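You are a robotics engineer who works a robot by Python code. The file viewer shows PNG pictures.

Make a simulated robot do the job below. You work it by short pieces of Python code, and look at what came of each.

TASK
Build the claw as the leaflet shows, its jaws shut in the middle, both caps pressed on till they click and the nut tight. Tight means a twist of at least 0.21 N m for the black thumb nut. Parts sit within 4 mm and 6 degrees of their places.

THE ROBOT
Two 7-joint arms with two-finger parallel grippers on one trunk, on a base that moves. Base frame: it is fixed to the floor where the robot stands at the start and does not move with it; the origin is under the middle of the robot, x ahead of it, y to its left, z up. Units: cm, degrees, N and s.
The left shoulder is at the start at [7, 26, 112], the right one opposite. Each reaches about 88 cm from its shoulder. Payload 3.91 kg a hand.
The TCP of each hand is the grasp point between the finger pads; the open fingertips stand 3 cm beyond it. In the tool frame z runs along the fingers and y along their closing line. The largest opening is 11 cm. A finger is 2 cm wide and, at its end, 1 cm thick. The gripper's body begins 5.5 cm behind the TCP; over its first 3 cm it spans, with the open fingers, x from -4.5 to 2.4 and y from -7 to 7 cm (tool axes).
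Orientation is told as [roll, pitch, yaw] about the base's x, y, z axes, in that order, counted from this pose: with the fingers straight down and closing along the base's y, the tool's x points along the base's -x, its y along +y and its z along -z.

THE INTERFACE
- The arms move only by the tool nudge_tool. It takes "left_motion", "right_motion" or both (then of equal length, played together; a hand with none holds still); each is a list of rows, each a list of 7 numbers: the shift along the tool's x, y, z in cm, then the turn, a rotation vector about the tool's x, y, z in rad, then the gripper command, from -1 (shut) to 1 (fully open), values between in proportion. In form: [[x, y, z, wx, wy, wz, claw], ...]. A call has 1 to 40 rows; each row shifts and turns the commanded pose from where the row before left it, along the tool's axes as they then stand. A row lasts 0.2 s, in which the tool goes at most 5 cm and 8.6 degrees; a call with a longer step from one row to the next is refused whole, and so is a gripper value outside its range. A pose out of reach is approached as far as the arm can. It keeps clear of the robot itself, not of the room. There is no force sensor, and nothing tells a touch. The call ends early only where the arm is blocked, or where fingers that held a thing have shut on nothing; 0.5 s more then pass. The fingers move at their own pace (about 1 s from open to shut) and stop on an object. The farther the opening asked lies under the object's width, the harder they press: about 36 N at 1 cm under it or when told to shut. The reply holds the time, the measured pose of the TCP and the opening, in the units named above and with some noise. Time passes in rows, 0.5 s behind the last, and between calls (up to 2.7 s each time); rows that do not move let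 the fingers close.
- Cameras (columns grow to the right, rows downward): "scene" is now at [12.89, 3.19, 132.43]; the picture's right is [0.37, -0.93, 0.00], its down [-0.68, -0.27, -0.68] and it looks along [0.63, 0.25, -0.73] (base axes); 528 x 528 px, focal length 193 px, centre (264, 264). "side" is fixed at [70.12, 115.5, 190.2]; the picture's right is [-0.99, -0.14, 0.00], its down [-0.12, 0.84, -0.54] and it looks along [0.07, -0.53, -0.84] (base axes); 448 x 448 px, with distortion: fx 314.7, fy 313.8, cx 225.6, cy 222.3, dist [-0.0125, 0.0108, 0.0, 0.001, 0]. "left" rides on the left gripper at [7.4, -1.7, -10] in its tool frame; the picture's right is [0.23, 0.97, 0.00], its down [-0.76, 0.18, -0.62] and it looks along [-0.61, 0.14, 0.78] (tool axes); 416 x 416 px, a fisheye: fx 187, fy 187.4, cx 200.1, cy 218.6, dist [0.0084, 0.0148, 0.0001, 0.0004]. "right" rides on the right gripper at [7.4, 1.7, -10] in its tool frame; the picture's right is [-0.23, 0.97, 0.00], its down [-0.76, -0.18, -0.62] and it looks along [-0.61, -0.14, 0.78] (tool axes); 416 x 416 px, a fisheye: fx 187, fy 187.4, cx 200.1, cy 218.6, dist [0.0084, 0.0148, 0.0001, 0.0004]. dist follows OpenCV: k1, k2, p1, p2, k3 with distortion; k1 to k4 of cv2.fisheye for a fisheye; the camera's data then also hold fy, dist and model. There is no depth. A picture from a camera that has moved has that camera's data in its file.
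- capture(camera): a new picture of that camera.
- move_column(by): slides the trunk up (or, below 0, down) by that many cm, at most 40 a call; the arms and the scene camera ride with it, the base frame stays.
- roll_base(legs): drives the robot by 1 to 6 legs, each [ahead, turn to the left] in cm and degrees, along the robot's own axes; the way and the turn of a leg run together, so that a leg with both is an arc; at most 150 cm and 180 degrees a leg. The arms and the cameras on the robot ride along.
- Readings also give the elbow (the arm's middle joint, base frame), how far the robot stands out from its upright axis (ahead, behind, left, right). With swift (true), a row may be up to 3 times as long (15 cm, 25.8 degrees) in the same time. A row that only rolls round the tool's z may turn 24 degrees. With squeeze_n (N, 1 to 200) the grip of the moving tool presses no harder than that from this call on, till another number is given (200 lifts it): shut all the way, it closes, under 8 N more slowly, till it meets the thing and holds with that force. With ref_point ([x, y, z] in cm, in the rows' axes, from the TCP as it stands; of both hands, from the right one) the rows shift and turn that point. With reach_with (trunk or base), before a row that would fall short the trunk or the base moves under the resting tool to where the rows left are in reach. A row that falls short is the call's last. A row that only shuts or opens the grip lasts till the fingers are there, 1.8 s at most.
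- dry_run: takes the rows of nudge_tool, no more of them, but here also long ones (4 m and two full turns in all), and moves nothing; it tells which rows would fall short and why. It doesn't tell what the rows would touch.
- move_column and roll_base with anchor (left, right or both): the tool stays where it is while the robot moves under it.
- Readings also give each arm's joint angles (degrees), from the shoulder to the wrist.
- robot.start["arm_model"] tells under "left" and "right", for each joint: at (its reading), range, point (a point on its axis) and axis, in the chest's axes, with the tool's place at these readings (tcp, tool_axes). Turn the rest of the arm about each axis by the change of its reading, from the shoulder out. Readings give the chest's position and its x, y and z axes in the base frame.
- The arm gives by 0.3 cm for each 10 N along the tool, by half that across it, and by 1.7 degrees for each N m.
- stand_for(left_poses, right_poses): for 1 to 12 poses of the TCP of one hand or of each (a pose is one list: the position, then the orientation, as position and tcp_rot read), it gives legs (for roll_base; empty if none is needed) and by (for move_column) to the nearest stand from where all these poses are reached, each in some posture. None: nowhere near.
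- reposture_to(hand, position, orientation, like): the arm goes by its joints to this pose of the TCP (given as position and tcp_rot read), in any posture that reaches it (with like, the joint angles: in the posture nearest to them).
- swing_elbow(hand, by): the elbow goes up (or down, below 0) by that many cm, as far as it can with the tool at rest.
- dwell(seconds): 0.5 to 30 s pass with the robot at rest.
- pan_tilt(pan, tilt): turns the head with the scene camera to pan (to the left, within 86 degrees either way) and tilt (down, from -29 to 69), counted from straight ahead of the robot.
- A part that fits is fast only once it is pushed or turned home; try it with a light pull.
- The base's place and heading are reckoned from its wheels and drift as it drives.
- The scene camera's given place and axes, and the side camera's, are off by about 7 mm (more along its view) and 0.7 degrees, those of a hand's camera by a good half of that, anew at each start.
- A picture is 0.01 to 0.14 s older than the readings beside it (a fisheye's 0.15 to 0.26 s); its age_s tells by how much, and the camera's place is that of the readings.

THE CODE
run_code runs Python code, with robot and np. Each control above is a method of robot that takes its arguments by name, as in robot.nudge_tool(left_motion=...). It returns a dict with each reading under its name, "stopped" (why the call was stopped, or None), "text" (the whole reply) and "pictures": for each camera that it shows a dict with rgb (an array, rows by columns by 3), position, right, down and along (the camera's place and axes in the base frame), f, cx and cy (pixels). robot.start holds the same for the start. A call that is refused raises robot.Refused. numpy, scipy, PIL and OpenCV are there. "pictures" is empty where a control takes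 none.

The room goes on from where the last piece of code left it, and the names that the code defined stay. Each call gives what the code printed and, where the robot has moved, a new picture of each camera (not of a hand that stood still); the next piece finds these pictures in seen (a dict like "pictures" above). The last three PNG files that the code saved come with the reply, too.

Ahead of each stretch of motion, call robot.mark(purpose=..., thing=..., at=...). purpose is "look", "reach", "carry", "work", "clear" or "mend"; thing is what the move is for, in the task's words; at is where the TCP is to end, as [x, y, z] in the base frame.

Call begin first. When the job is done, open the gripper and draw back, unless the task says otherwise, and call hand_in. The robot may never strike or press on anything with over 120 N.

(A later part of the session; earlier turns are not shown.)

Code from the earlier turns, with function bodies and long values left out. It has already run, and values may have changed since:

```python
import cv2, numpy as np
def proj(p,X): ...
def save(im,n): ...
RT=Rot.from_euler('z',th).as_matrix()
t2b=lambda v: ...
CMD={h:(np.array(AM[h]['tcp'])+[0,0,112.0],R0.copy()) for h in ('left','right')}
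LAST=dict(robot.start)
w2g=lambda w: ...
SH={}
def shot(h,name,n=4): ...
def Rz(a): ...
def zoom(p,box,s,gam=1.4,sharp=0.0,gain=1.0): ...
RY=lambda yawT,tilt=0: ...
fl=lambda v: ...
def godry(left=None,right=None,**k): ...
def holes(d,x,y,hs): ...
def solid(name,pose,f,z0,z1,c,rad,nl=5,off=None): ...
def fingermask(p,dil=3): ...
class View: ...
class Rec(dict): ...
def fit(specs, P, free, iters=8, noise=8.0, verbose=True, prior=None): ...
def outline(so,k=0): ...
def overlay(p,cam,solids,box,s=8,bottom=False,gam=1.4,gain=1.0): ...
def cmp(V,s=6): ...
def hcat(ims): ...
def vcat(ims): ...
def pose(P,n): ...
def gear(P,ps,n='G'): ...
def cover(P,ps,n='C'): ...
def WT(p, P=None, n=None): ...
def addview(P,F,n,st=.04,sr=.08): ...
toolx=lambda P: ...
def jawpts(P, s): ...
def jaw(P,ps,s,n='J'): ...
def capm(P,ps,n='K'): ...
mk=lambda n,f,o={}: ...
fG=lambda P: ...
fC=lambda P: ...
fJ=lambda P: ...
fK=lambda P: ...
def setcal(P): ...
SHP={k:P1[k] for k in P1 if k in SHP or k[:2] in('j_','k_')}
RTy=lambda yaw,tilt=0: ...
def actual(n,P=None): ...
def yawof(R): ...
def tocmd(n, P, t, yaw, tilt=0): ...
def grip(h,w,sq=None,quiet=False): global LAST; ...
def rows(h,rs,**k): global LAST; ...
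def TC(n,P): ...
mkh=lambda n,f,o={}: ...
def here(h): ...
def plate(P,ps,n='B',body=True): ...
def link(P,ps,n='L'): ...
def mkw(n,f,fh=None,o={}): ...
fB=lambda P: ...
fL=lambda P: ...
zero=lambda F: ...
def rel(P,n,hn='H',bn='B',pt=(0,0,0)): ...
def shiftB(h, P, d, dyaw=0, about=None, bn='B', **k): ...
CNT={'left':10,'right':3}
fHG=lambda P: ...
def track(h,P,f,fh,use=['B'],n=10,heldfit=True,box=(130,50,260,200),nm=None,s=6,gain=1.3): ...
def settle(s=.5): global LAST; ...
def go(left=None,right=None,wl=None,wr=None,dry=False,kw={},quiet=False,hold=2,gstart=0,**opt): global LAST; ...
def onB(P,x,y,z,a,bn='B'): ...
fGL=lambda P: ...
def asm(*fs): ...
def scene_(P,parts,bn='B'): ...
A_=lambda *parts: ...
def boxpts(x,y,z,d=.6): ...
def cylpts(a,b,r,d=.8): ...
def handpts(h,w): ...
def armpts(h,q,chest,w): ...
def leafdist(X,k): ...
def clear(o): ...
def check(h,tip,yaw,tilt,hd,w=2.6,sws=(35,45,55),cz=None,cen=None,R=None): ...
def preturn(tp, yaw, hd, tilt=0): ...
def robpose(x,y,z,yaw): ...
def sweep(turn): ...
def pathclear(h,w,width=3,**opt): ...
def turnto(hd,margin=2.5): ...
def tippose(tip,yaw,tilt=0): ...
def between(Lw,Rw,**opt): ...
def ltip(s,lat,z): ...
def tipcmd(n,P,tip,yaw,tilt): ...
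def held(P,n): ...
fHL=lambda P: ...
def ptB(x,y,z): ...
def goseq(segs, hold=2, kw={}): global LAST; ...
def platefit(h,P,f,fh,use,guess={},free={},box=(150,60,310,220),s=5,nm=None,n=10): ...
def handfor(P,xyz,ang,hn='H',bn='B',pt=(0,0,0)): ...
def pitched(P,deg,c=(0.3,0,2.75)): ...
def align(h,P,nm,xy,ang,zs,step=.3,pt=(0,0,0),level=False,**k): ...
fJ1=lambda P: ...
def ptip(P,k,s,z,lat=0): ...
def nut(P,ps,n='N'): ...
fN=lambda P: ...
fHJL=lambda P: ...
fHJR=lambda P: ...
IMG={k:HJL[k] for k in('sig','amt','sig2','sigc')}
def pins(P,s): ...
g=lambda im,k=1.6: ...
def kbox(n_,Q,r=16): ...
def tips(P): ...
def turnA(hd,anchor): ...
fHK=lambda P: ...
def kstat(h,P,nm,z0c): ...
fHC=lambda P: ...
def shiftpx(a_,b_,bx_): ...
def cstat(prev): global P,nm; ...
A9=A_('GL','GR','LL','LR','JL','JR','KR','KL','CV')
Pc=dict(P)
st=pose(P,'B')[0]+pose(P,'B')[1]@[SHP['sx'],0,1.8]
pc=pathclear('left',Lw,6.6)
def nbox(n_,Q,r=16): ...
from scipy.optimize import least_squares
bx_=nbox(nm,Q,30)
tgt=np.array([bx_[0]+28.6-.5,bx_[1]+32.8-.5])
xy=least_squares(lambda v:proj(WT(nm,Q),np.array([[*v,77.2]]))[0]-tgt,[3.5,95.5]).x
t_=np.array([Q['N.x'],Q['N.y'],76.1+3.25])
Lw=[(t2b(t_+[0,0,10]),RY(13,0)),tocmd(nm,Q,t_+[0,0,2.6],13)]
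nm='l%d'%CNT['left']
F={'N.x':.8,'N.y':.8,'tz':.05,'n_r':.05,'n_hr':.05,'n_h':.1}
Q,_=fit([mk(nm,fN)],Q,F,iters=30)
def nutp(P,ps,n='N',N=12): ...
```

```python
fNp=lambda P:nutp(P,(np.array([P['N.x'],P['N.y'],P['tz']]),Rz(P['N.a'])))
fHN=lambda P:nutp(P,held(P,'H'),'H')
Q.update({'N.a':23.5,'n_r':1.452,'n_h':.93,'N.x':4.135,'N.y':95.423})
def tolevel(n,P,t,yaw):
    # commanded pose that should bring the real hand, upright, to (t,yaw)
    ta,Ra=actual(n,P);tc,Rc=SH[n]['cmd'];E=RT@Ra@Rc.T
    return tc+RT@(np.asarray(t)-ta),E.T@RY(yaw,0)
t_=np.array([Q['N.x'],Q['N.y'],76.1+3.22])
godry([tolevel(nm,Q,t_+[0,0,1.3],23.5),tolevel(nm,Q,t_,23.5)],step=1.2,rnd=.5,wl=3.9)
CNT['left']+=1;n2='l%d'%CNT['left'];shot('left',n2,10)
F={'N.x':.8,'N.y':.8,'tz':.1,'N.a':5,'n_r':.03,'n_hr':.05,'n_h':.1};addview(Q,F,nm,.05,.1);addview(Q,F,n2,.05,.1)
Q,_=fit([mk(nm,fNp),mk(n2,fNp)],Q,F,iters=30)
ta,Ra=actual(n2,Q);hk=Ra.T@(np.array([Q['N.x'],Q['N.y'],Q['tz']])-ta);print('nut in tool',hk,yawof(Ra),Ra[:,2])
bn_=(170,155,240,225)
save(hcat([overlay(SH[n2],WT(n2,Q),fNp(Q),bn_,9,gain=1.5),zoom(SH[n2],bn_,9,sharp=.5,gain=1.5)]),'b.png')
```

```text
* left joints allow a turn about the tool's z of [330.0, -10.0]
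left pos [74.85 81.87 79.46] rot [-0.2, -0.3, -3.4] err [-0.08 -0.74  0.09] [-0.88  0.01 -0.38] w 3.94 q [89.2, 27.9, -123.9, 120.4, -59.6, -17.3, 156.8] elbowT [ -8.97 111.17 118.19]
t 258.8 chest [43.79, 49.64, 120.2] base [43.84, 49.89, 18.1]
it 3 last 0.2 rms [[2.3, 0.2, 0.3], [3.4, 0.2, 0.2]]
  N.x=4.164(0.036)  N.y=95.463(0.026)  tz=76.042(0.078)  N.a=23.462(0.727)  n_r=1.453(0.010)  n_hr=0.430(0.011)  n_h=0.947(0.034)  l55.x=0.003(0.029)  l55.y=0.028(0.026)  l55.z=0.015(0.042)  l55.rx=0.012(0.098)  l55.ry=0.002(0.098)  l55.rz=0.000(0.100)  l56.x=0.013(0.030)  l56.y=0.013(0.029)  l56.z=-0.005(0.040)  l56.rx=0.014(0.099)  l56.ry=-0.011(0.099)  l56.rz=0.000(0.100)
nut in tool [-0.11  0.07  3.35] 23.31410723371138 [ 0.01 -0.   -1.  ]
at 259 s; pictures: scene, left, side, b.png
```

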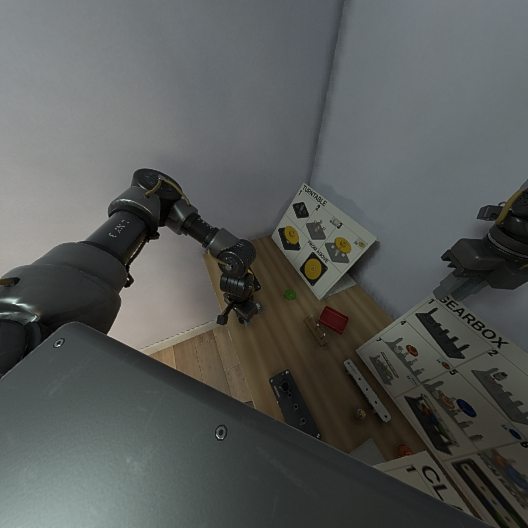

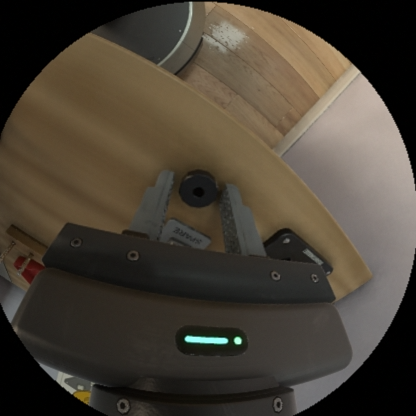

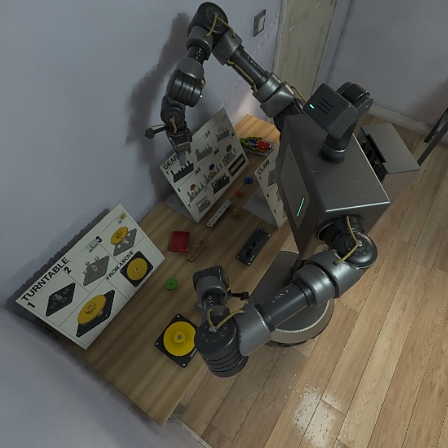

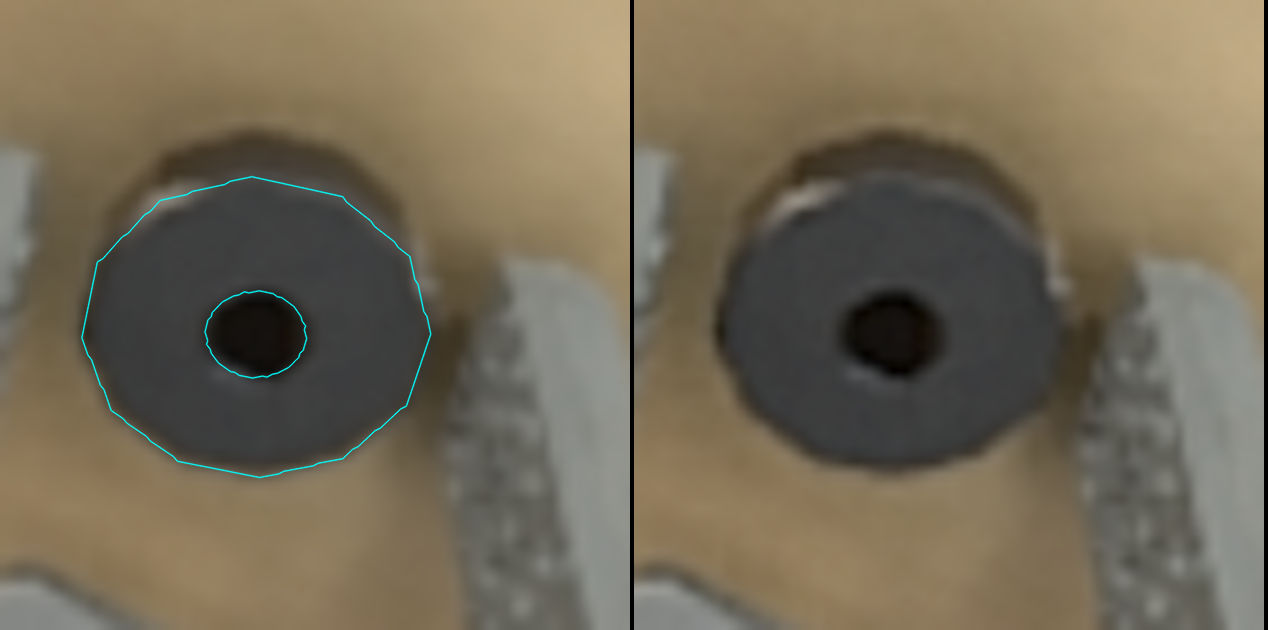

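```python
rows('left',[[-.07,.04,.13,0,0,0,w2g(3.5)],[0,0,0,0,0,0,w2g(3.5)],[0,0,0,0,0,0,-1],[0,0,0,0,0,0,-1]],squeeze_n=200)
CNT['left']+=1;nm='l%d'%CNT['left'];shot('left',nm,12);lN0=nm
print(actual(nm),[LAST['left_grip_width']])
HN={**Q,'H.x':0,'H.y':0,'H.z':actual(nm)[0][2]-76.07,'H.a':0,'H.rx':0,'H.ry':0};addview(HN,{},nm,.1,.1)
HN,_=fit([mkh(nm,fHN)],HN,{'H.x':.3,'H.y':.3,'H.z':.06,'H.a':5},iters=25)
save(hcat([overlay(SH[nm],TC(nm,HN),fHN(HN),bn_,9,gain=1.5),zoom(SH[nm],bn_,9,sharp=.5,gain=1.5)]),'b.png')
```

```text
* left joints allow a turn about the tool's z of [330.0, -10.0]
left pos [74.99 82.01 79.25] rot [-0.2, -0.3, -3.4] err [-0.01 -0.64  0.01] [-0.88  0.01 -0.38] w 2.83 q [89.1, 27.9, -123.9, 120.0, -59.5, -17.2, 156.3] elbowT [ -8.94 111.08 117.6 ]
t 260.0 chest [43.79, 49.64, 120.2] base [43.84, 49.89, 18.1]
(array([ 4.08, 95.47, 79.26]), array([[-0.92, -0.4 ,  0.  ],
       [-0.4 ,  0.92, -0.  ],
       [-0.  , -0.  , -1.  ]])) [2.83]
it 2 last 0.2 rms [[3.3, 0.2, 0.3]]
  H.x=-0.005(0.024)  H.y=0.033(0.013)  H.z=3.238(0.041)  H.a=-0.616(1.196)
at 260 s; pictures: scene, left, side, b.png
```

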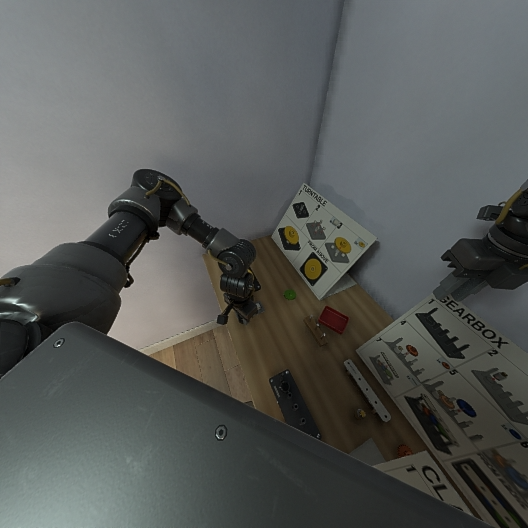

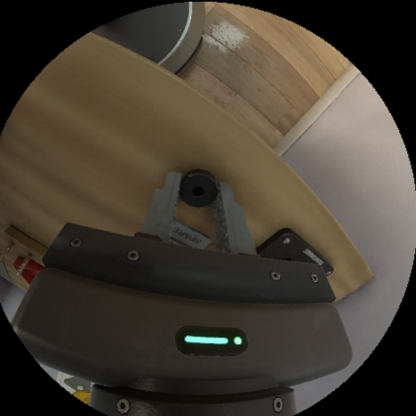

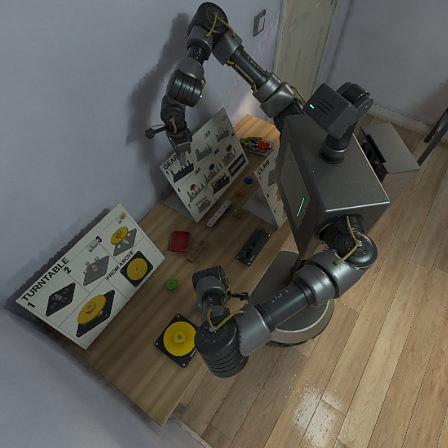

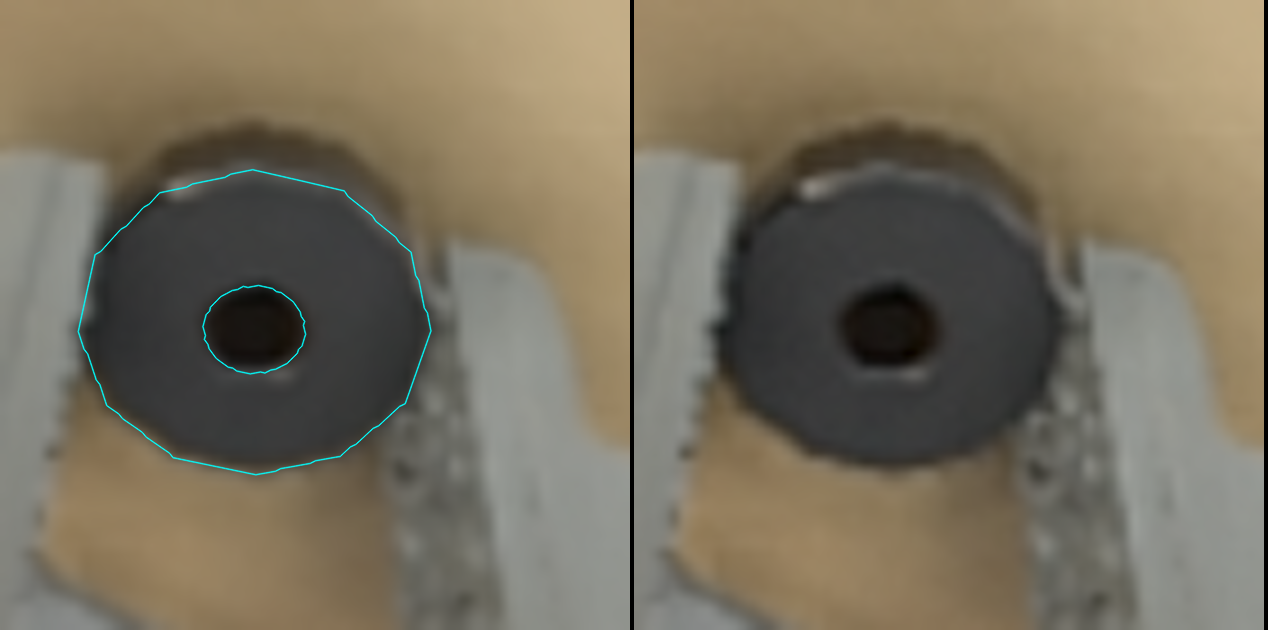

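```python
SHP.update({'n_r':1.453,'n_hr':.43,'n_h':.95})
HN_={'H.x':-.005,'H.y':.02,'H.z':3.235,'H.a':0,'H.rx':0,'H.ry':0}
p0,R_=CMD['left']
Lw=[(p0+[0,0,8],R_),preturn([31,28,110],288,-45)]
print(pathclear('left',Lw,2.9),between(Lw,[CMD['right']]))
robot.mark(purpose='carry',thing='black thumb nut',at=fl(t2b(st+[0,0,3.6])))
godry(Lw,rnd=5)
turnto(-45)
print(here('left'))
AS={k:Pc[k] for k in Pc if k[:3] in('GL.','GR.','LL.','LR.','JL.','JR.','KL.','KR.','CV.')};AS.update({'CV.a':0,'CV.x':0,'CV.y':0,'CV.z':.1})
Pn={**IMG,**SHP,**AS,**HN_,'B.x':33.9,'B.y':16.1,'B.z':76.82,'B.a':16.6}
P,nm=platefit('left',Pn,A9,fHN,['B','G','L','J','K','C'],box=(150,130,310,260),s=5)
```

```text
fing:27.4t body:8.4t flange:13.3t cam:12.1t j6:18.4t j5:25.6t 22.17018263199844
  * left joints allow a turn about the tool's z of [340.0, -10.0]
left pos [ 84.22  73.58 110.15] rot [-0.6, 0.2, -9.5] err [ 0.16 -0.7   0.15] [-0.56  0.29 -0.3 ] w 2.83 q [125.4, 15.9, -106.5, 111.2, -71.0, 29.8, 158.2] elbowT [ -6.03 103.24 140.97]
t 262.6 chest [43.94, 49.59, 119.93] base [43.84, 49.89, 18.1]
left fing:9.3c body:12.3w flange:14.4w cam:18.1c j6:13.0w j5:15.4w fore:10.2w elb:6.5w up:10.4w
right fing:5.4c body:7.7w flange:10.1w cam:4.1w j6:8.7w j5:11.1w fore:6.8w elb:3.4w up:8.0w
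left pos [ 68.08   9.47 110.09] rot [-0.7, 0.2, -99.4] err [-0.67 -0.14  0.07] [ 0.31  0.66 -0.68] w 2.83 q [125.4, 16.1, -106.4, 111.4, -71.0, 29.7, 157.8] elbowT [ 41.21  49.71 140.84]
right pos [ 35.66  -1.33 111.1 ] rot [0.1, 0.5, 124.4] err [-0.46 -0.21  0.11] [-0.47 -0.2   0.77] w 2.42 q [133.5, 32.3, -118.2, 118.3, -70.1, 29.8, -23.8] elbowT [-17.34  -1.32 142.02]
t 267.2 chest [43.73, 49.52, 119.95] base [43.81, 49.34, -71.7]
[[0.3137, -0.9495, -0.0001], [0.9495, 0.3137, 0.0005], [-0.0005, -0.0003, 1.0]] -71.7172500942489 T [ -9.32  52.42 119.95] -45.017250094248894
(array([ 30.97,  28.01, 110.02]), np.float64(-72.02270534830672))
it 7 last 0.3 rms [[3.6, 0.6, 0.8]]
  B.x=33.772(0.059)  B.y=15.563(0.058)  B.a=15.902(0.265)  B.z=76.799(0.084)  l58.x=0.000(0.001)  l58.y=0.000(0.001)  l58.z=0.000(0.001)  l58.rx=0.037(0.080)  l58.ry=-0.005(0.091)  l58.rz=0.018(0.099)
l58 rel [0.107, 12.477, 30.071] [-0.682, 0.265, -88.51]
at 267 s; pictures: scene, right, left, side, a.png
```

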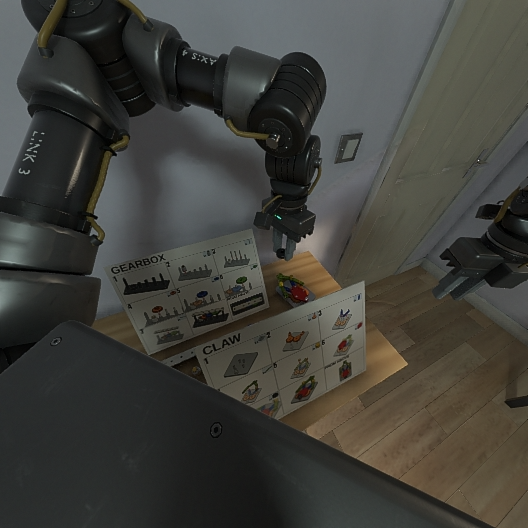

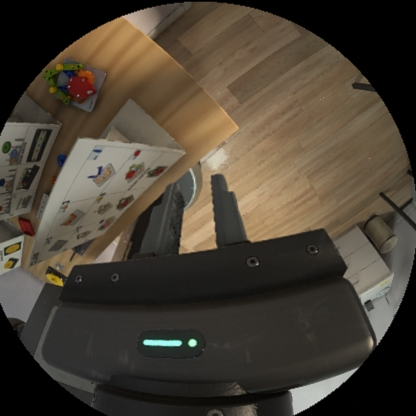

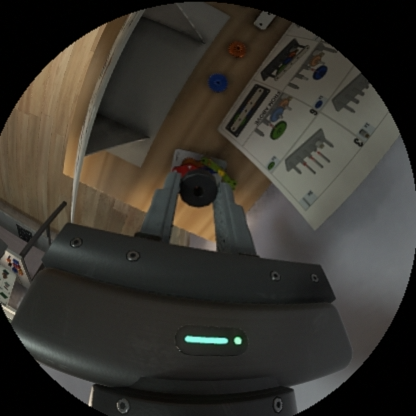

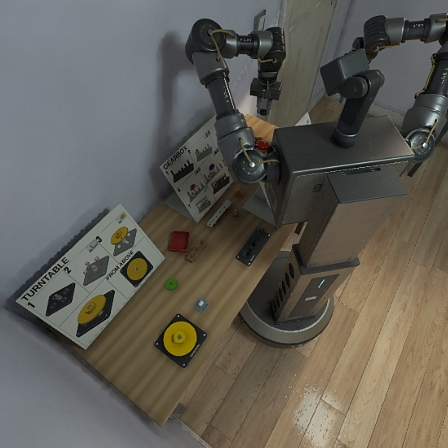

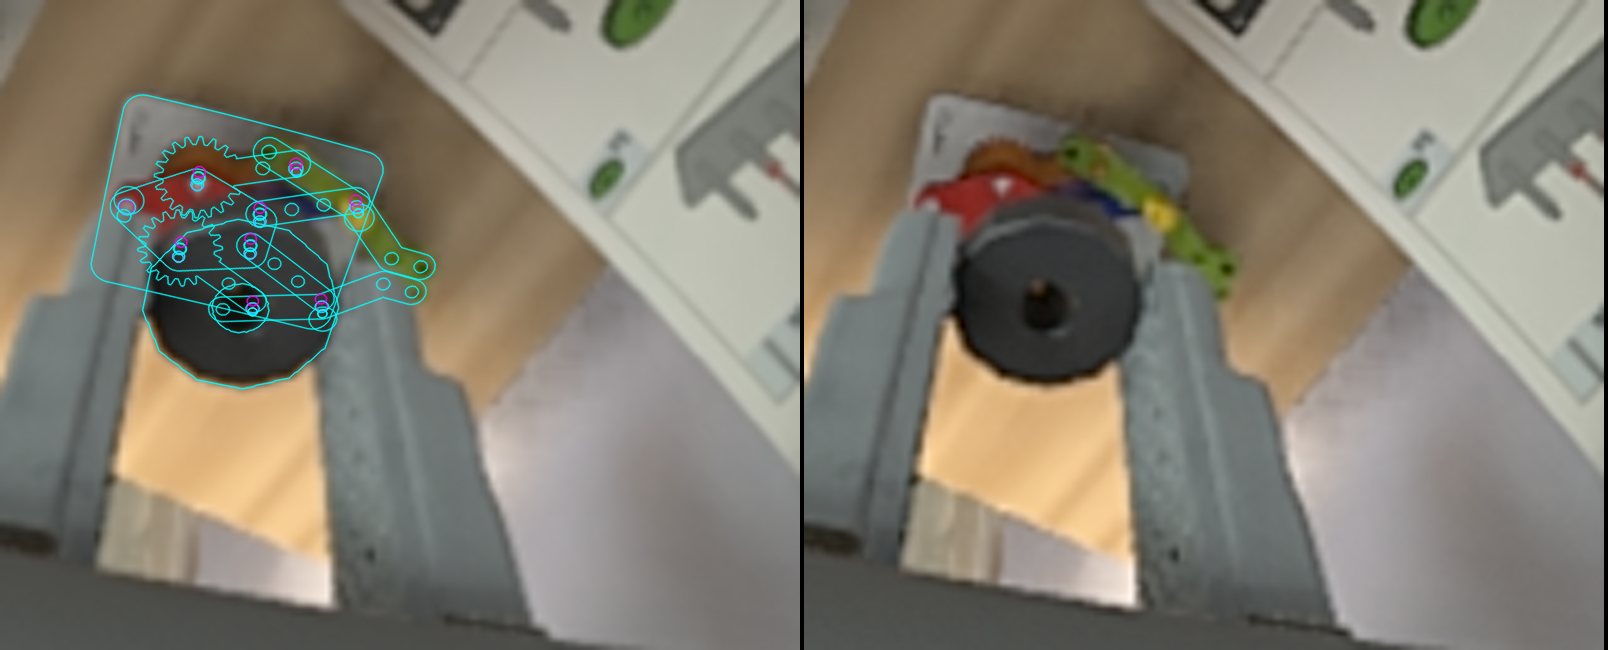

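```python
Pn.update({'B.x':33.75,'B.y':15.55,'B.a':16.0})
t_,y_=handfor(Pn,[SHP['sx'],0,6.3],302-Pn['B.a']);print(t_,y_)
Lw=[(t2b([31.5,18,105]),RY(292,0)),tolevel(nm,P,t_+[0,0,6],y_),tolevel(nm,P,t_,y_)]
pc=pathclear('left',Lw,2.9);print(pc)
assert min(float(x.split(':')[1][:-1]) for x in pc.split())>3
godry(Lw,rnd=5)
bnu=(130,80,330,240)
P,nm=platefit('left',Pn,A9,fHN,['B','G','L','J','K','C'],box=bnu,s=4)
s_=mkw(nm,A9,fHN,{});bz=(170,135,240,215)
save(hcat([overlay(SH[nm],*s_[1](P),bz,10,gain=1.8),zoom(SH[nm],bz,10,sharp=.5,gain=1.8)]),'b.png')
```

```text
[30.79 14.7  86.35] 302.0
fing:8.9c body:5.8c flange:8.4c cam:3.7c j6:6.6c j5:8.7c
  * left joints allow a turn about the tool's z of [340.0, -20.0]
left pos [62.23 -1.97 86.33] rot [-0.2, -0.2, -84.6] err [-1.01  0.08  0.06] [ 0.15  0.81 -0.49] w 2.83 q [95.3, -3.6, -117.3, 75.2, -64.1, 11.9, 157.4] elbowT [ 36.95  35.55 122.27]
t 269.4 chest [43.75, 49.53, 119.98] base [43.81, 49.34, -71.7]
it 6 last 0.3 rms [[4.2, 0.8, 1.0]]
  B.x=33.675(0.010)  B.y=15.699(0.013)  B.a=16.302(0.100)  B.z=76.790(0.021)  l59.x=0.000(0.001)  l59.y=0.000(0.001)  l59.z=0.000(0.001)  l59.rx=0.047(0.077)  l59.ry=0.142(0.067)  l59.rz=0.059(0.089)
l59 rel [-3.458, 0.069, 6.232] [-0.324, -0.036, -74.036]
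at 269 s; pictures: scene, left, side, a.png, b.png
```

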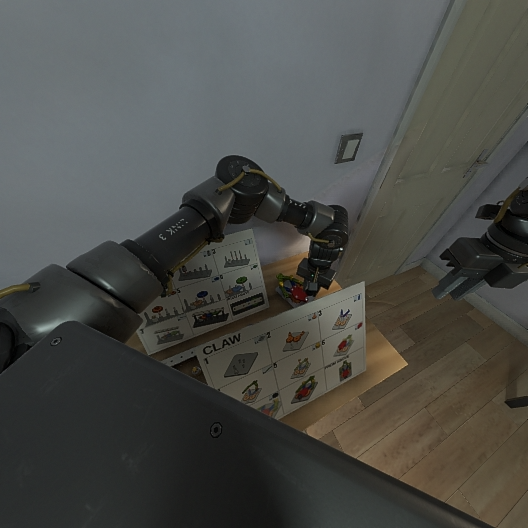

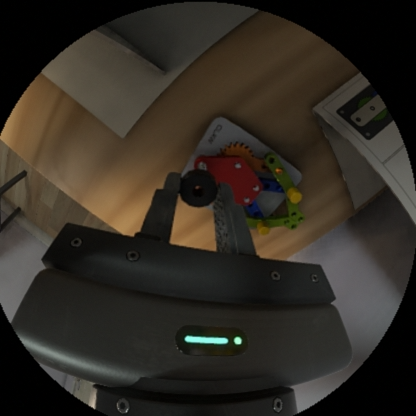

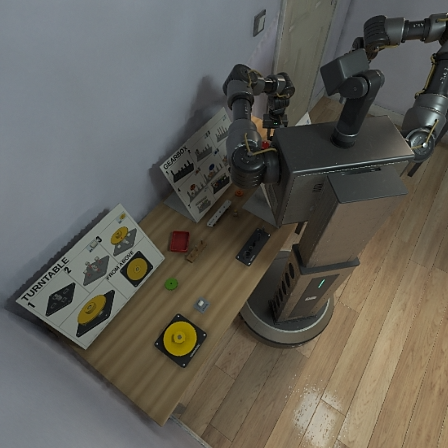

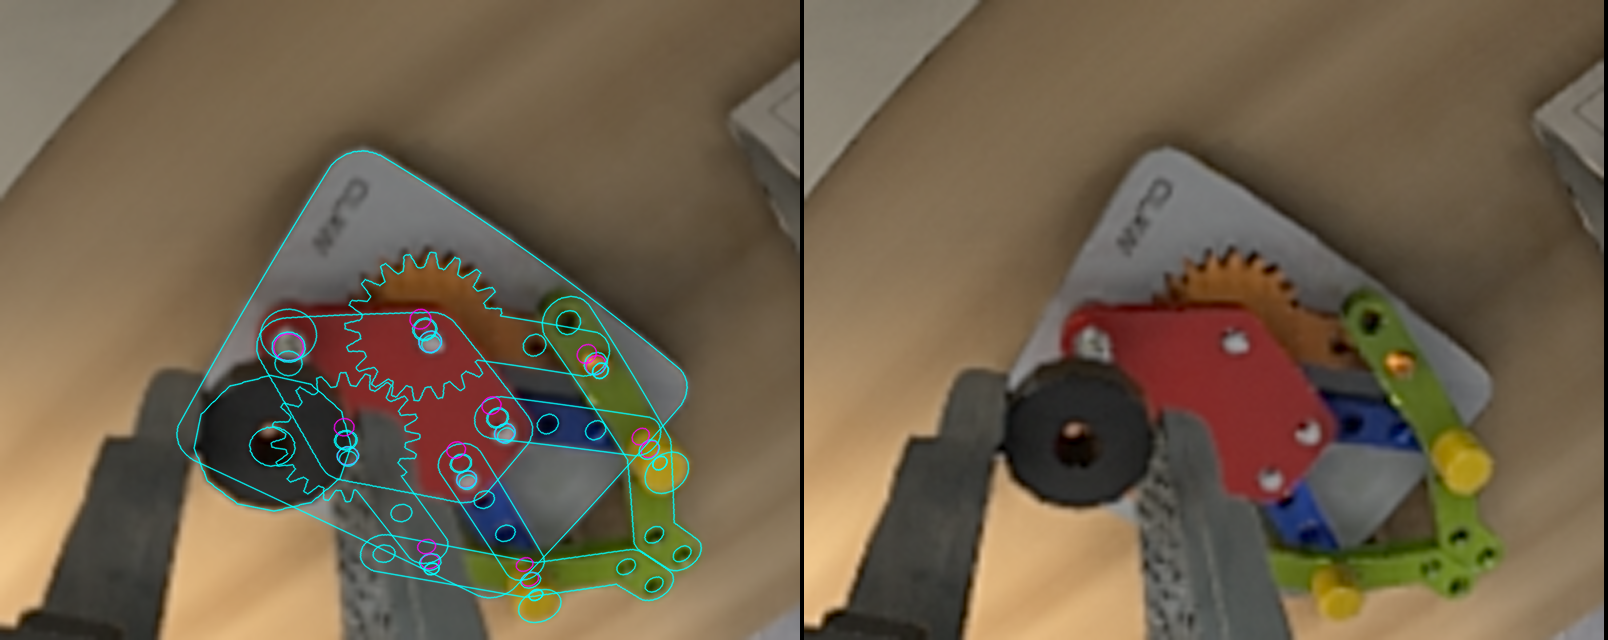

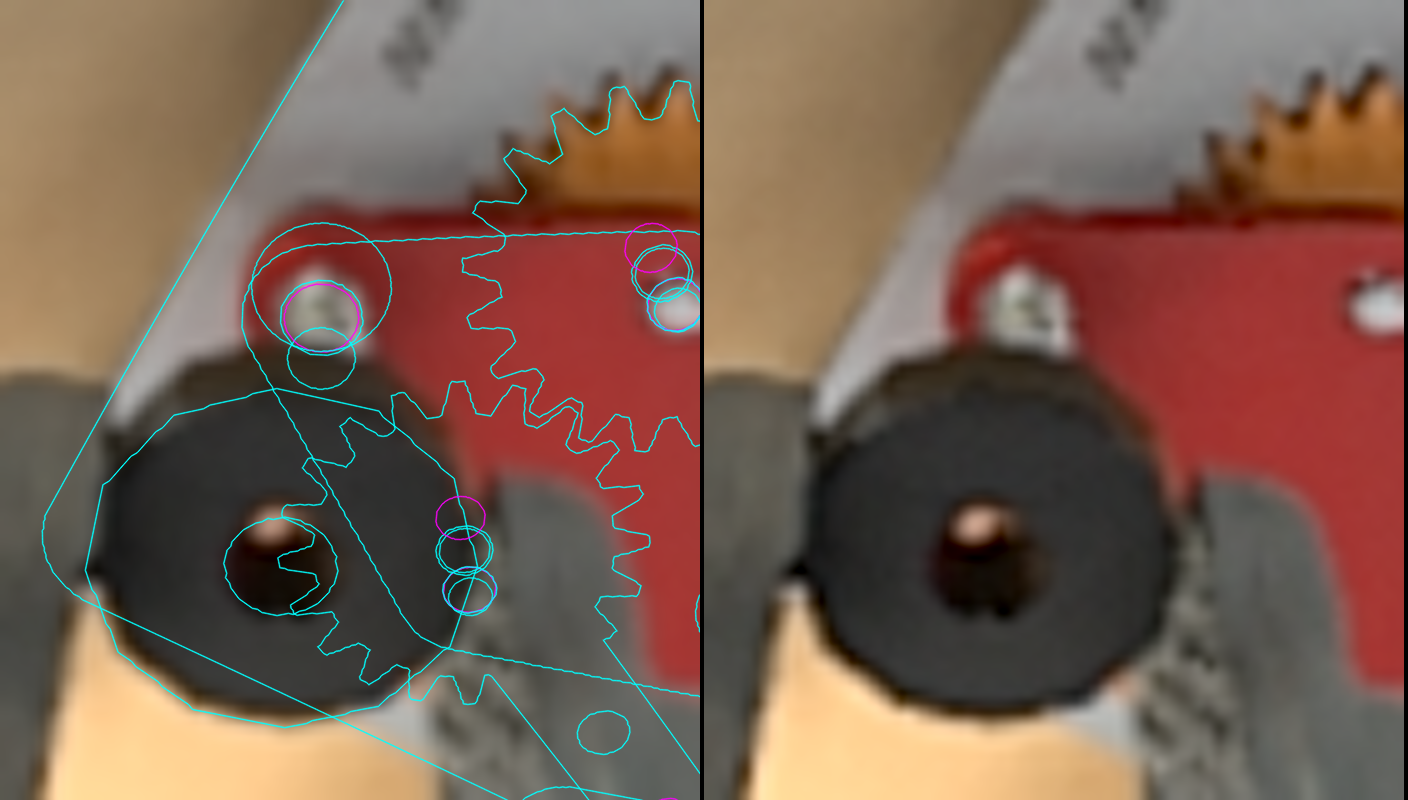

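```python
Pn=dict(P);sp=np.array([SHP['sx']+.02,0.0])
r_,e_=rel(P,nm)
align('left',Pn,nm,sp,e_[2],[4.3,3.1],step=.9,level=True)
bnu=(130,100,330,260)
def nstat(use=['B','G','L','J','K','C']):
    global P,nm
    P,nm=track('left',Pn,A9,fHN,use=use,box=bnu,s=4,heldfit=False)
    r_,e_=rel(P,nm);print('nut-stud',np.round(r_-[*sp,0],3).tolist(),'asked z %.2f'%(CMD['left'][0][2]-z0n));return r_,e_
z0n=0;r_,e_=nstat();z0n=CMD['left'][0][2]-r_[2]
for use in(['B'],['G'],['C']):
    Z=dict(P);F={};addview(Z,F,nm,.2,.15);Z.update({k:P[k] for k in F if k[-2:] in('.x','.y','.z')})
    Z,_=fit([mkw(nm,A9,fHN,dict(use=use))],Z,F,iters=20,verbose=False);print(use,np.round(rel(Z,nm)[0]-[*sp,0],3).tolist())
Z,_=fit([mkw(nm,A9,fHN,dict(use=['H']))],P,{'H.x':.3,'H.y':.3,'H.z':.06,'H.a':5},iters=25)
```

```text
shift [[0.42, -0.069, -1.932], [0.42, -0.069, -3.132]] turn [ 0.07 -0.32  0.  ]
  * left joints allow a turn about the tool's z of [340.0, -30.0]
left pos [62.48 -2.09 83.26] rot [0.6, -0.3, -84.6] err [-1.14  0.11  0.12] [ 0.06  0.33 -0.48] w 2.83 q [92.0, -4.6, -119.0, 71.9, -63.0, 10.3, 155.6] elbowT [ 36.53  35.4  120.02]
t 270.9 chest [43.76, 49.52, 119.98] base [43.81, 49.34, -71.7]
Traceback (most recent call last):
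  File "code154", line 10, in <module>
    z0n=0;r_,e_=nstat();z0n=CMD['left'][0][2]-r_[2]
                ~~~~~^^
  File "code154", line 8, in nstat
    P,nm=track('left',Pn,A9,fHN,use=use,box=bnu,s=4,heldfit=False)
         ~~~~~^^^^^^^^^^^^^^^^^^^^^^^^^^^^^^^^^^^^^^^^^^^^^^^^^^^^
  File "code41", line 7, in track
    P,V=fit([s_],P,F,iters=15)
        ~~~^^^^^^^^^^^^^^^^^^^
AttributeError: 'numpy.ndarray' object has no attribute 'csr_matrix'
at 271 s; pictures: scene, left, side
```

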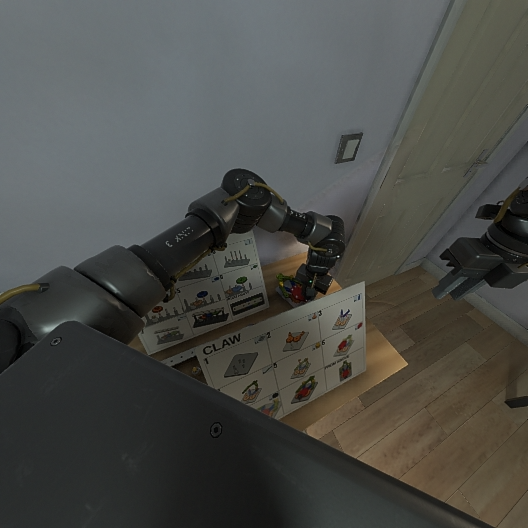

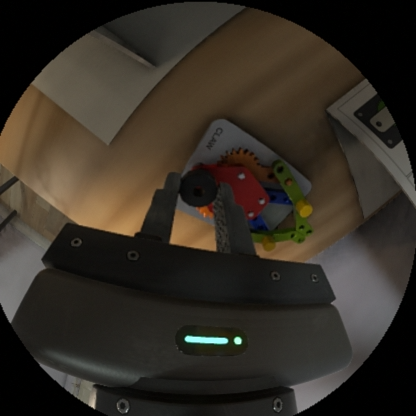

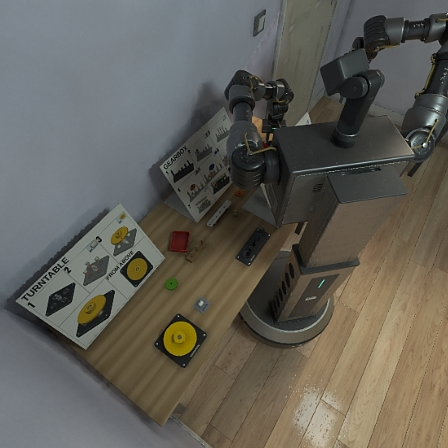

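```python
STUD=np.array([SHP['sx']+.02,0.0])
import scipy.sparse as sp
def nstat(use=['B','G','L','J','K','C']):
    global P,nm
    P,nm=track('left',Pn,A9,fHN,use=use,box=bnu,s=4,heldfit=False)
    r_,e_=rel(P,nm);print('nut-stud',np.round(r_-[*STUD,0],3).tolist(),'asked z %.2f'%(CMD['left'][0][2]-z0n));return r_,e_
z0n=0;r_,e_=nstat();z0n=CMD['left'][0][2]-r_[2]
for use in(['B'],['G'],['C']):
    Z=dict(P);F={};addview(Z,F,nm,.2,.15);Z.update({k:P[k] for k in F if k[-2:] in('.x','.y','.z')})
    Z,_=fit([mkw(nm,A9,fHN,dict(use=use))],Z,F,iters=20,verbose=False);print(use,np.round(rel(Z,nm)[0]-[*STUD,0],3).tolist())
Z,_=fit([mkw(nm,A9,fHN,dict(use=['H']))],P,{'H.x':.3,'H.y':.3,'H.z':.06,'H.a':5},iters=25)
```

```text
it 7 last 0.2 rms [[3.7, 0.8, 0.9]]
  l61.x=-0.050(0.008)  l61.y=-0.059(0.011)  l61.z=-0.036(0.016)  l61.rx=0.003(0.084)  l61.ry=0.206(0.060)  l61.rz=0.089(0.042)
l61 rel [-3.144, -0.057, 3.141] [0.321, -0.107, -74.05]
actual-cmd [-1.05 -0.41  0.03]
nut-stud [-0.106, -0.057, 3.141] asked z 83.14
['B'] [-0.105, -0.06, 3.128]
['G'] [-0.103, -0.057, 3.132]
['C'] [-0.103, -0.086, 3.076]
it 3 last 0.2 rms [[3.4, 0.9, 0.5]]
  H.x=0.032(0.027)  H.y=0.042(0.008)  H.z=3.189(0.039)  H.a=-0.573(0.895)
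at 271 s; pictures: a.png
```

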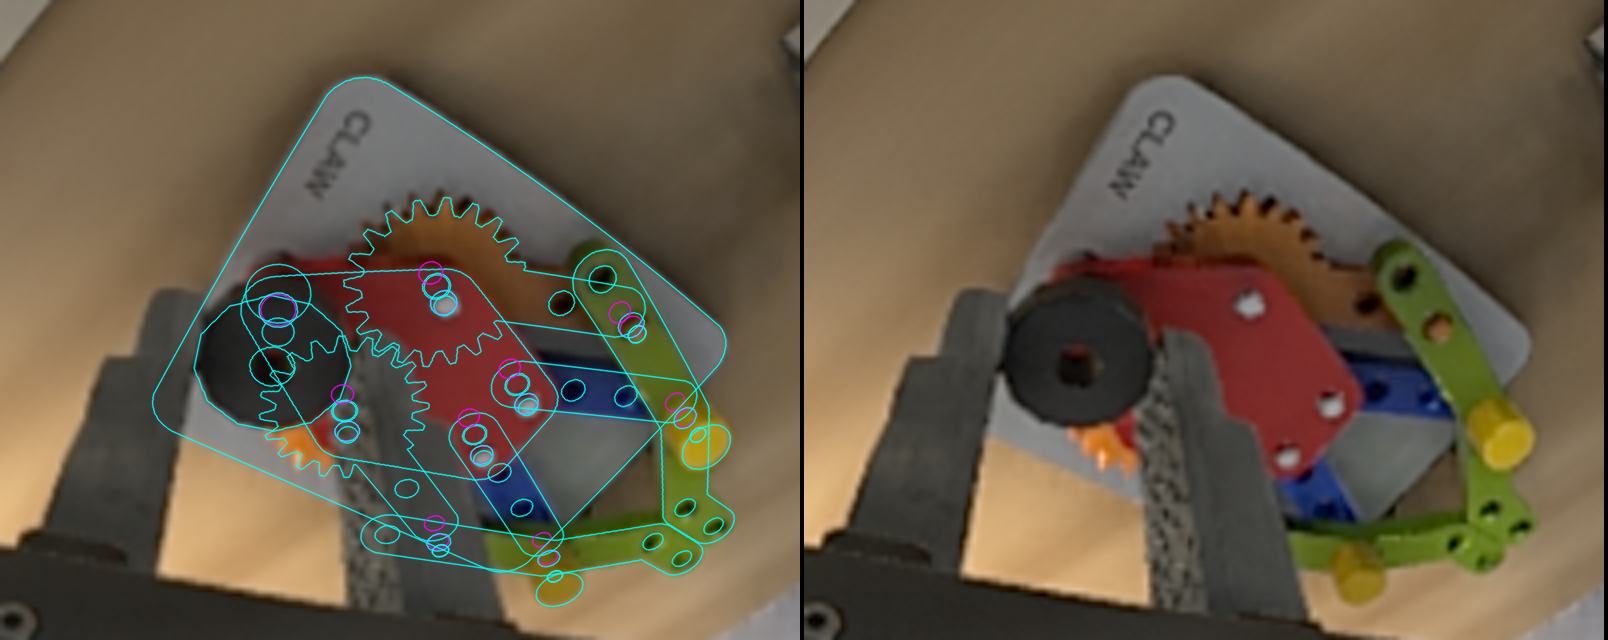

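```python
Pn.update({'H.x':.01,'H.y':.03,'H.z':3.22})
shiftB('left',P,[[.09,.045,-.28]],step=.15)
r_,e_=nstat();d_=r_[:2]-STUD;z0n=CMD['left'][0][2]-r_[2]
if np.hypot(*d_)<.055:
    shiftB('left',P,[[-d_[0]*.5,-d_[1]*.5,-.08],[-d_[0]*.5,-d_[1]*.5,2.4-r_[2]]],step=.16)
    r_,e_=nstat()
```

```text
* left joints allow a turn about the tool's z of [340.0, -30.0]
left pos [62.56 -2.07 82.93] rot [0.6, -0.2, -84.6] err [-1.16  0.1   0.07] [ 0.16  0.33 -0.48] w 2.83 q [91.7, -4.6, -119.1, 71.6, -62.8, 10.1, 155.3] elbowT [ 36.67  35.55 119.72]
t 272.0 chest [43.77, 49.52, 119.98] base [43.81, 49.34, -71.7]
it 4 last 0.3 rms [[3.9, 0.8, 0.9]]
  l62.x=0.048(0.008)  l62.y=-0.042(0.010)  l62.z=-0.087(0.016)  l62.rx=-0.141(0.085)  l62.ry=0.195(0.059)  l62.rz=0.091(0.042)
l62 rel [-2.987, -0.061, 2.866] [0.313, -0.146, -74.032]
actual-cmd [-0.98 -0.45  0.02]
nut-stud [0.051, -0.061, 2.866] asked z 2.86
at 272 s; pictures: scene, left, side, a.png
```

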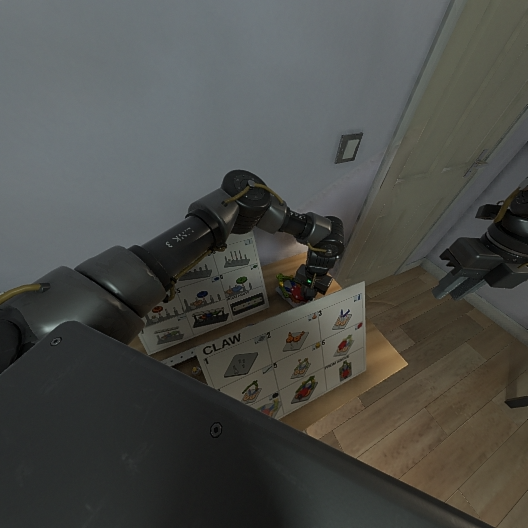

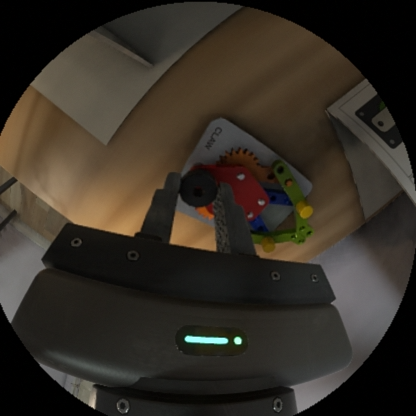

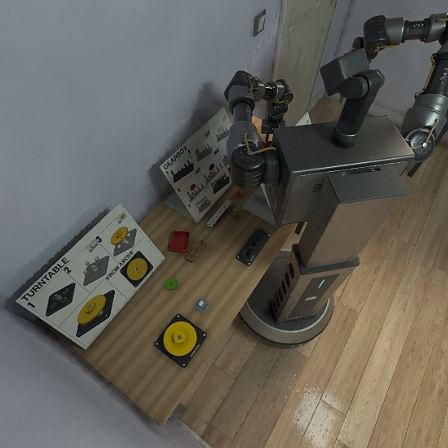

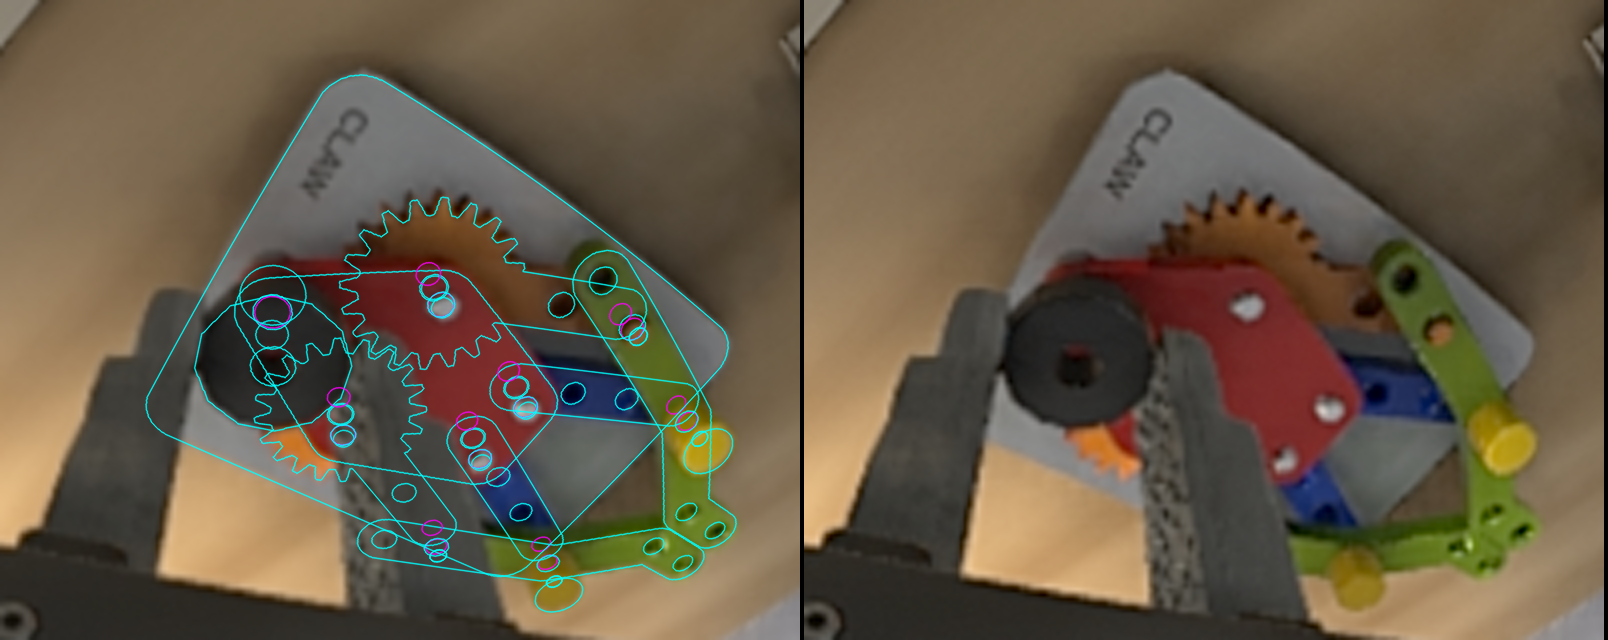

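```python
shiftB('left',P,[[-.025,.07,-.1]],step=.15,hold=1)
r_,e_=nstat();d_=r_[:2]-STUD
if np.hypot(*d_)<.06:
    shiftB('left',P,[[-d_[0]*.3,-d_[1]*.3,-.08],[-d_[0]*.3,-d_[1]*.3,2.4-r_[2]]],step=.16)
    r_,e_=nstat()
```

```text
* left joints allow a turn about the tool's z of [340.0, -30.0]
left pos [62.59 -2.01 82.79] rot [0.6, -0.3, -84.6] err [-1.11  0.08  0.03] [ 0.06  0.33 -0.48] w 2.83 q [91.6, -4.4, -119.1, 72.0, -62.8, 9.8, 155.5] elbowT [ 36.63  35.69 119.71]
t 272.5 chest [43.77, 49.52, 119.98] base [43.81, 49.34, -71.7]
it 6 last 0.2 rms [[3.9, 0.8, 0.9]]
  l63.x=-0.042(0.008)  l63.y=-0.107(0.010)  l63.z=0.084(0.016)  l63.rx=-0.078(0.085)  l63.ry=0.223(0.060)  l63.rz=0.096(0.041)
l63 rel [-3.031, -0.033, 2.864] [0.305, -0.185, -74.071]
actual-cmd [-0.98 -0.5   0.12]
nut-stud [0.008, -0.033, 2.864] asked z 2.77
  * left joints allow a turn about the tool's z of [340.0, -30.0]
left pos [62.55 -2.14 82.73] rot [0.5, -0.4, -84.6] err [-1.15 -0.06  0.44] [-0.05  0.41 -0.48] w 2.83 q [91.4, -4.5, -119.1, 71.7, -62.7, 9.6, 155.4] elbowT [ 36.4   35.58 119.32]
t 273.8 chest [43.75, 49.56, 119.99] base [43.81, 49.34, -71.7]
it 6 last 0.1 rms [[3.5, 0.8, 0.9]]
  l64.x=-0.016(0.008)  l64.y=0.054(0.010)  l64.z=-0.000(0.016)  l64.rx=-0.048(0.082)  l64.ry=0.120(0.060)  l64.rz=0.131(0.040)
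l64 rel [-3.037, -0.012, 2.668] [0.326, -0.376, -74.019]
actual-cmd [-1.   -0.48  0.38]
nut-stud [0.002, -0.012, 2.668] asked z 2.30
at 274 s; pictures: scene, side, a.png
```

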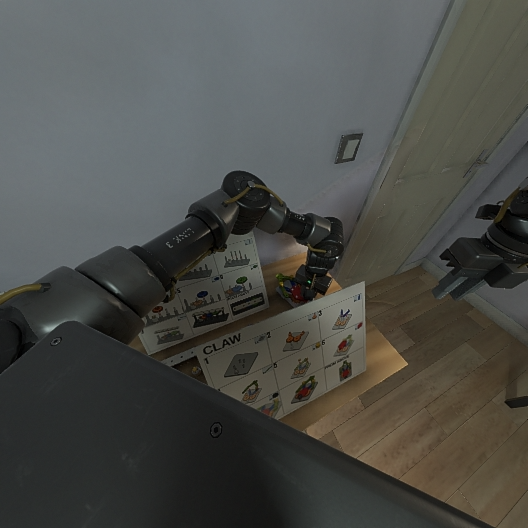

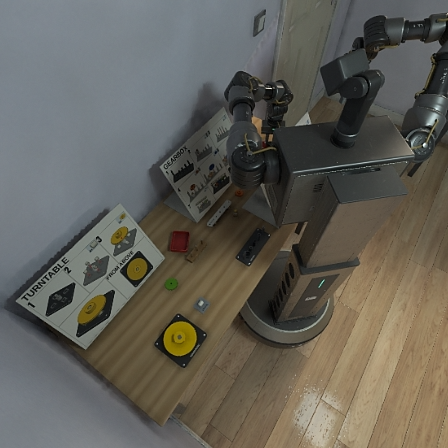

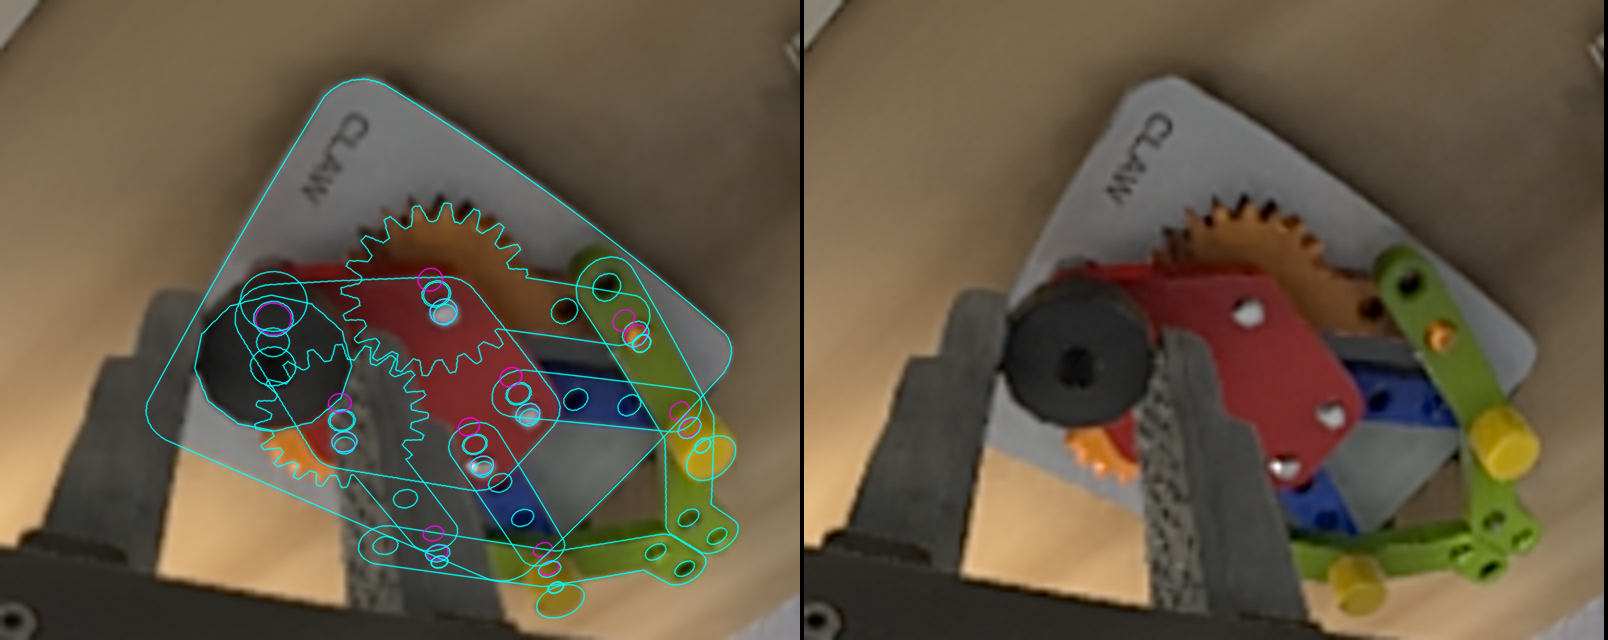

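```python
NLOG=[]
def roll(deg,dz=0,per=20,hold=2):
    n=int(np.ceil(abs(deg)/per));rs=[[0,0,0,0,0,np.radians(deg/n)] for i in range(n)]
    return rows('left',rs+[[0]*6]*hold)
def nlog(free=False):
    global P,nm
    CNT['left']+=1;nm='l%d'%CNT['left'];shot('left',nm,12)
    P={**Pn};F={'B.x':.4,'B.y':.4,'B.a':2,'B.z':.15};addview(P,F,nm,.001,.1);F[nm+'.rz']=.001
    s_=mkw(nm,A9,fHN,dict(use=['B','G','L','J','K','C']));P,V=fit([s_],P,F,iters=30)
    u=proj(WT(nm,P),(pose(P,'B')[0]+pose(P,'B')[1]@[1,0,1])[None])[0];x0=int(np.clip(u[0]-100,0,216));y0=int(np.clip(u[1]-100,0,90));bx_=(x0,y0,x0+200,y0+180)
    save(hcat([overlay(SH[nm],*s_[1](P),bx_,4,gain=1.4),zoom(SH[nm],bx_,4,sharp=.5,gain=1.4)]),'a.png')
    r_,e_=rel(P,nm);ya=yawof(actual(nm)[1]);yc=here('left')[1];lag=(ya-yc+180)%360-180
    rec=dict(n=nm,yawcmd=round(yc,1),lag=round(lag,2),plate=round(P['B.a'],2),z=round(r_[2],3),asked=round(CMD['left'][0][2]-z0n,2),xy=np.round(r_[:2]-STUD,3).tolist(),tilt=np.round(e_[:2],2).tolist(),j7=LAST['left_joint angles'][6],w=LAST['left_grip_width'],stud=np.round((pose(P,'B')[0]+pose(P,'B')[1]@[*STUD,0])[:2],2).tolist())
    NLOG.append(rec);print({k:(float(v) if isinstance(v,np.floating) else v) for k,v in rec.items()})
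    Pn.update({k:P[k] for k in('B.x','B.y','B.a')})
    return rec
nlog()
robot.mark(purpose='work',thing='black thumb nut (screw on)',at=fl(CMD['left'][0]-[0,0,.7]))
roll(90,per=15)
nlog()
```

```text
it 7 last 0.2 rms [[3.6, 0.8, 1.0]]
  B.x=33.694(0.007)  B.y=15.643(0.008)  B.a=16.151(0.041)  B.z=76.805(0.015)  l65.x=0.000(0.001)  l65.y=0.000(0.001)  l65.z=0.000(0.001)  l65.rx=-0.027(0.070)  l65.ry=0.057(0.059)  l65.rz=0.000(0.001)
{'n': 'l65', 'yawcmd': -57.4, 'lag': -0.43, 'plate': 16.15, 'z': 2.653, 'asked': 2.3, 'xy': [0.002, -0.017], 'tilt': [0.39, -0.39], 'j7': 155.4, 'w': 2.83, 'stud': [30.78, 14.8]}
  * left joints allow a turn about the tool's z of [250.0, -120.0]
left pos [62.66 -2.11 82.33] rot [0.0, 0.0, -174.6] err [-1.04 -0.03  0.04] [ 0.3   0.95 -0.48] w 2.83 q [94.3, -6.2, -126.4, 73.2, -55.5, 14.2, 69.4] elbowT [ 35.96  34.93 120.7 ]
t 275.7 chest [43.78, 49.49, 119.9] base [43.81, 49.34, -71.7]
it 18 last 0.2 rms [[5.2, 2.7, 2.2]]
  B.x=33.543(0.013)  B.y=15.650(0.014)  B.a=15.341(0.089)  B.z=76.486(0.026)  l66.x=0.000(0.001)  l66.y=0.000(0.001)  l66.z=0.000(0.001)  l66.rx=-0.073(0.090)  l66.ry=-0.038(0.095)  l66.rz=0.000(0.001)
{'n': 'l66', 'yawcmd': -147.4, 'lag': -0.46, 'plate': 15.34, 'z': 2.584, 'asked': 2.3, 'xy': [0.205, -0.084], 'tilt': [0.03, 0.06], 'j7': 69.4, 'w': 2.83, 'stud': [30.61, 14.85]}
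at 276 s; pictures: scene, left, side, a.png
```

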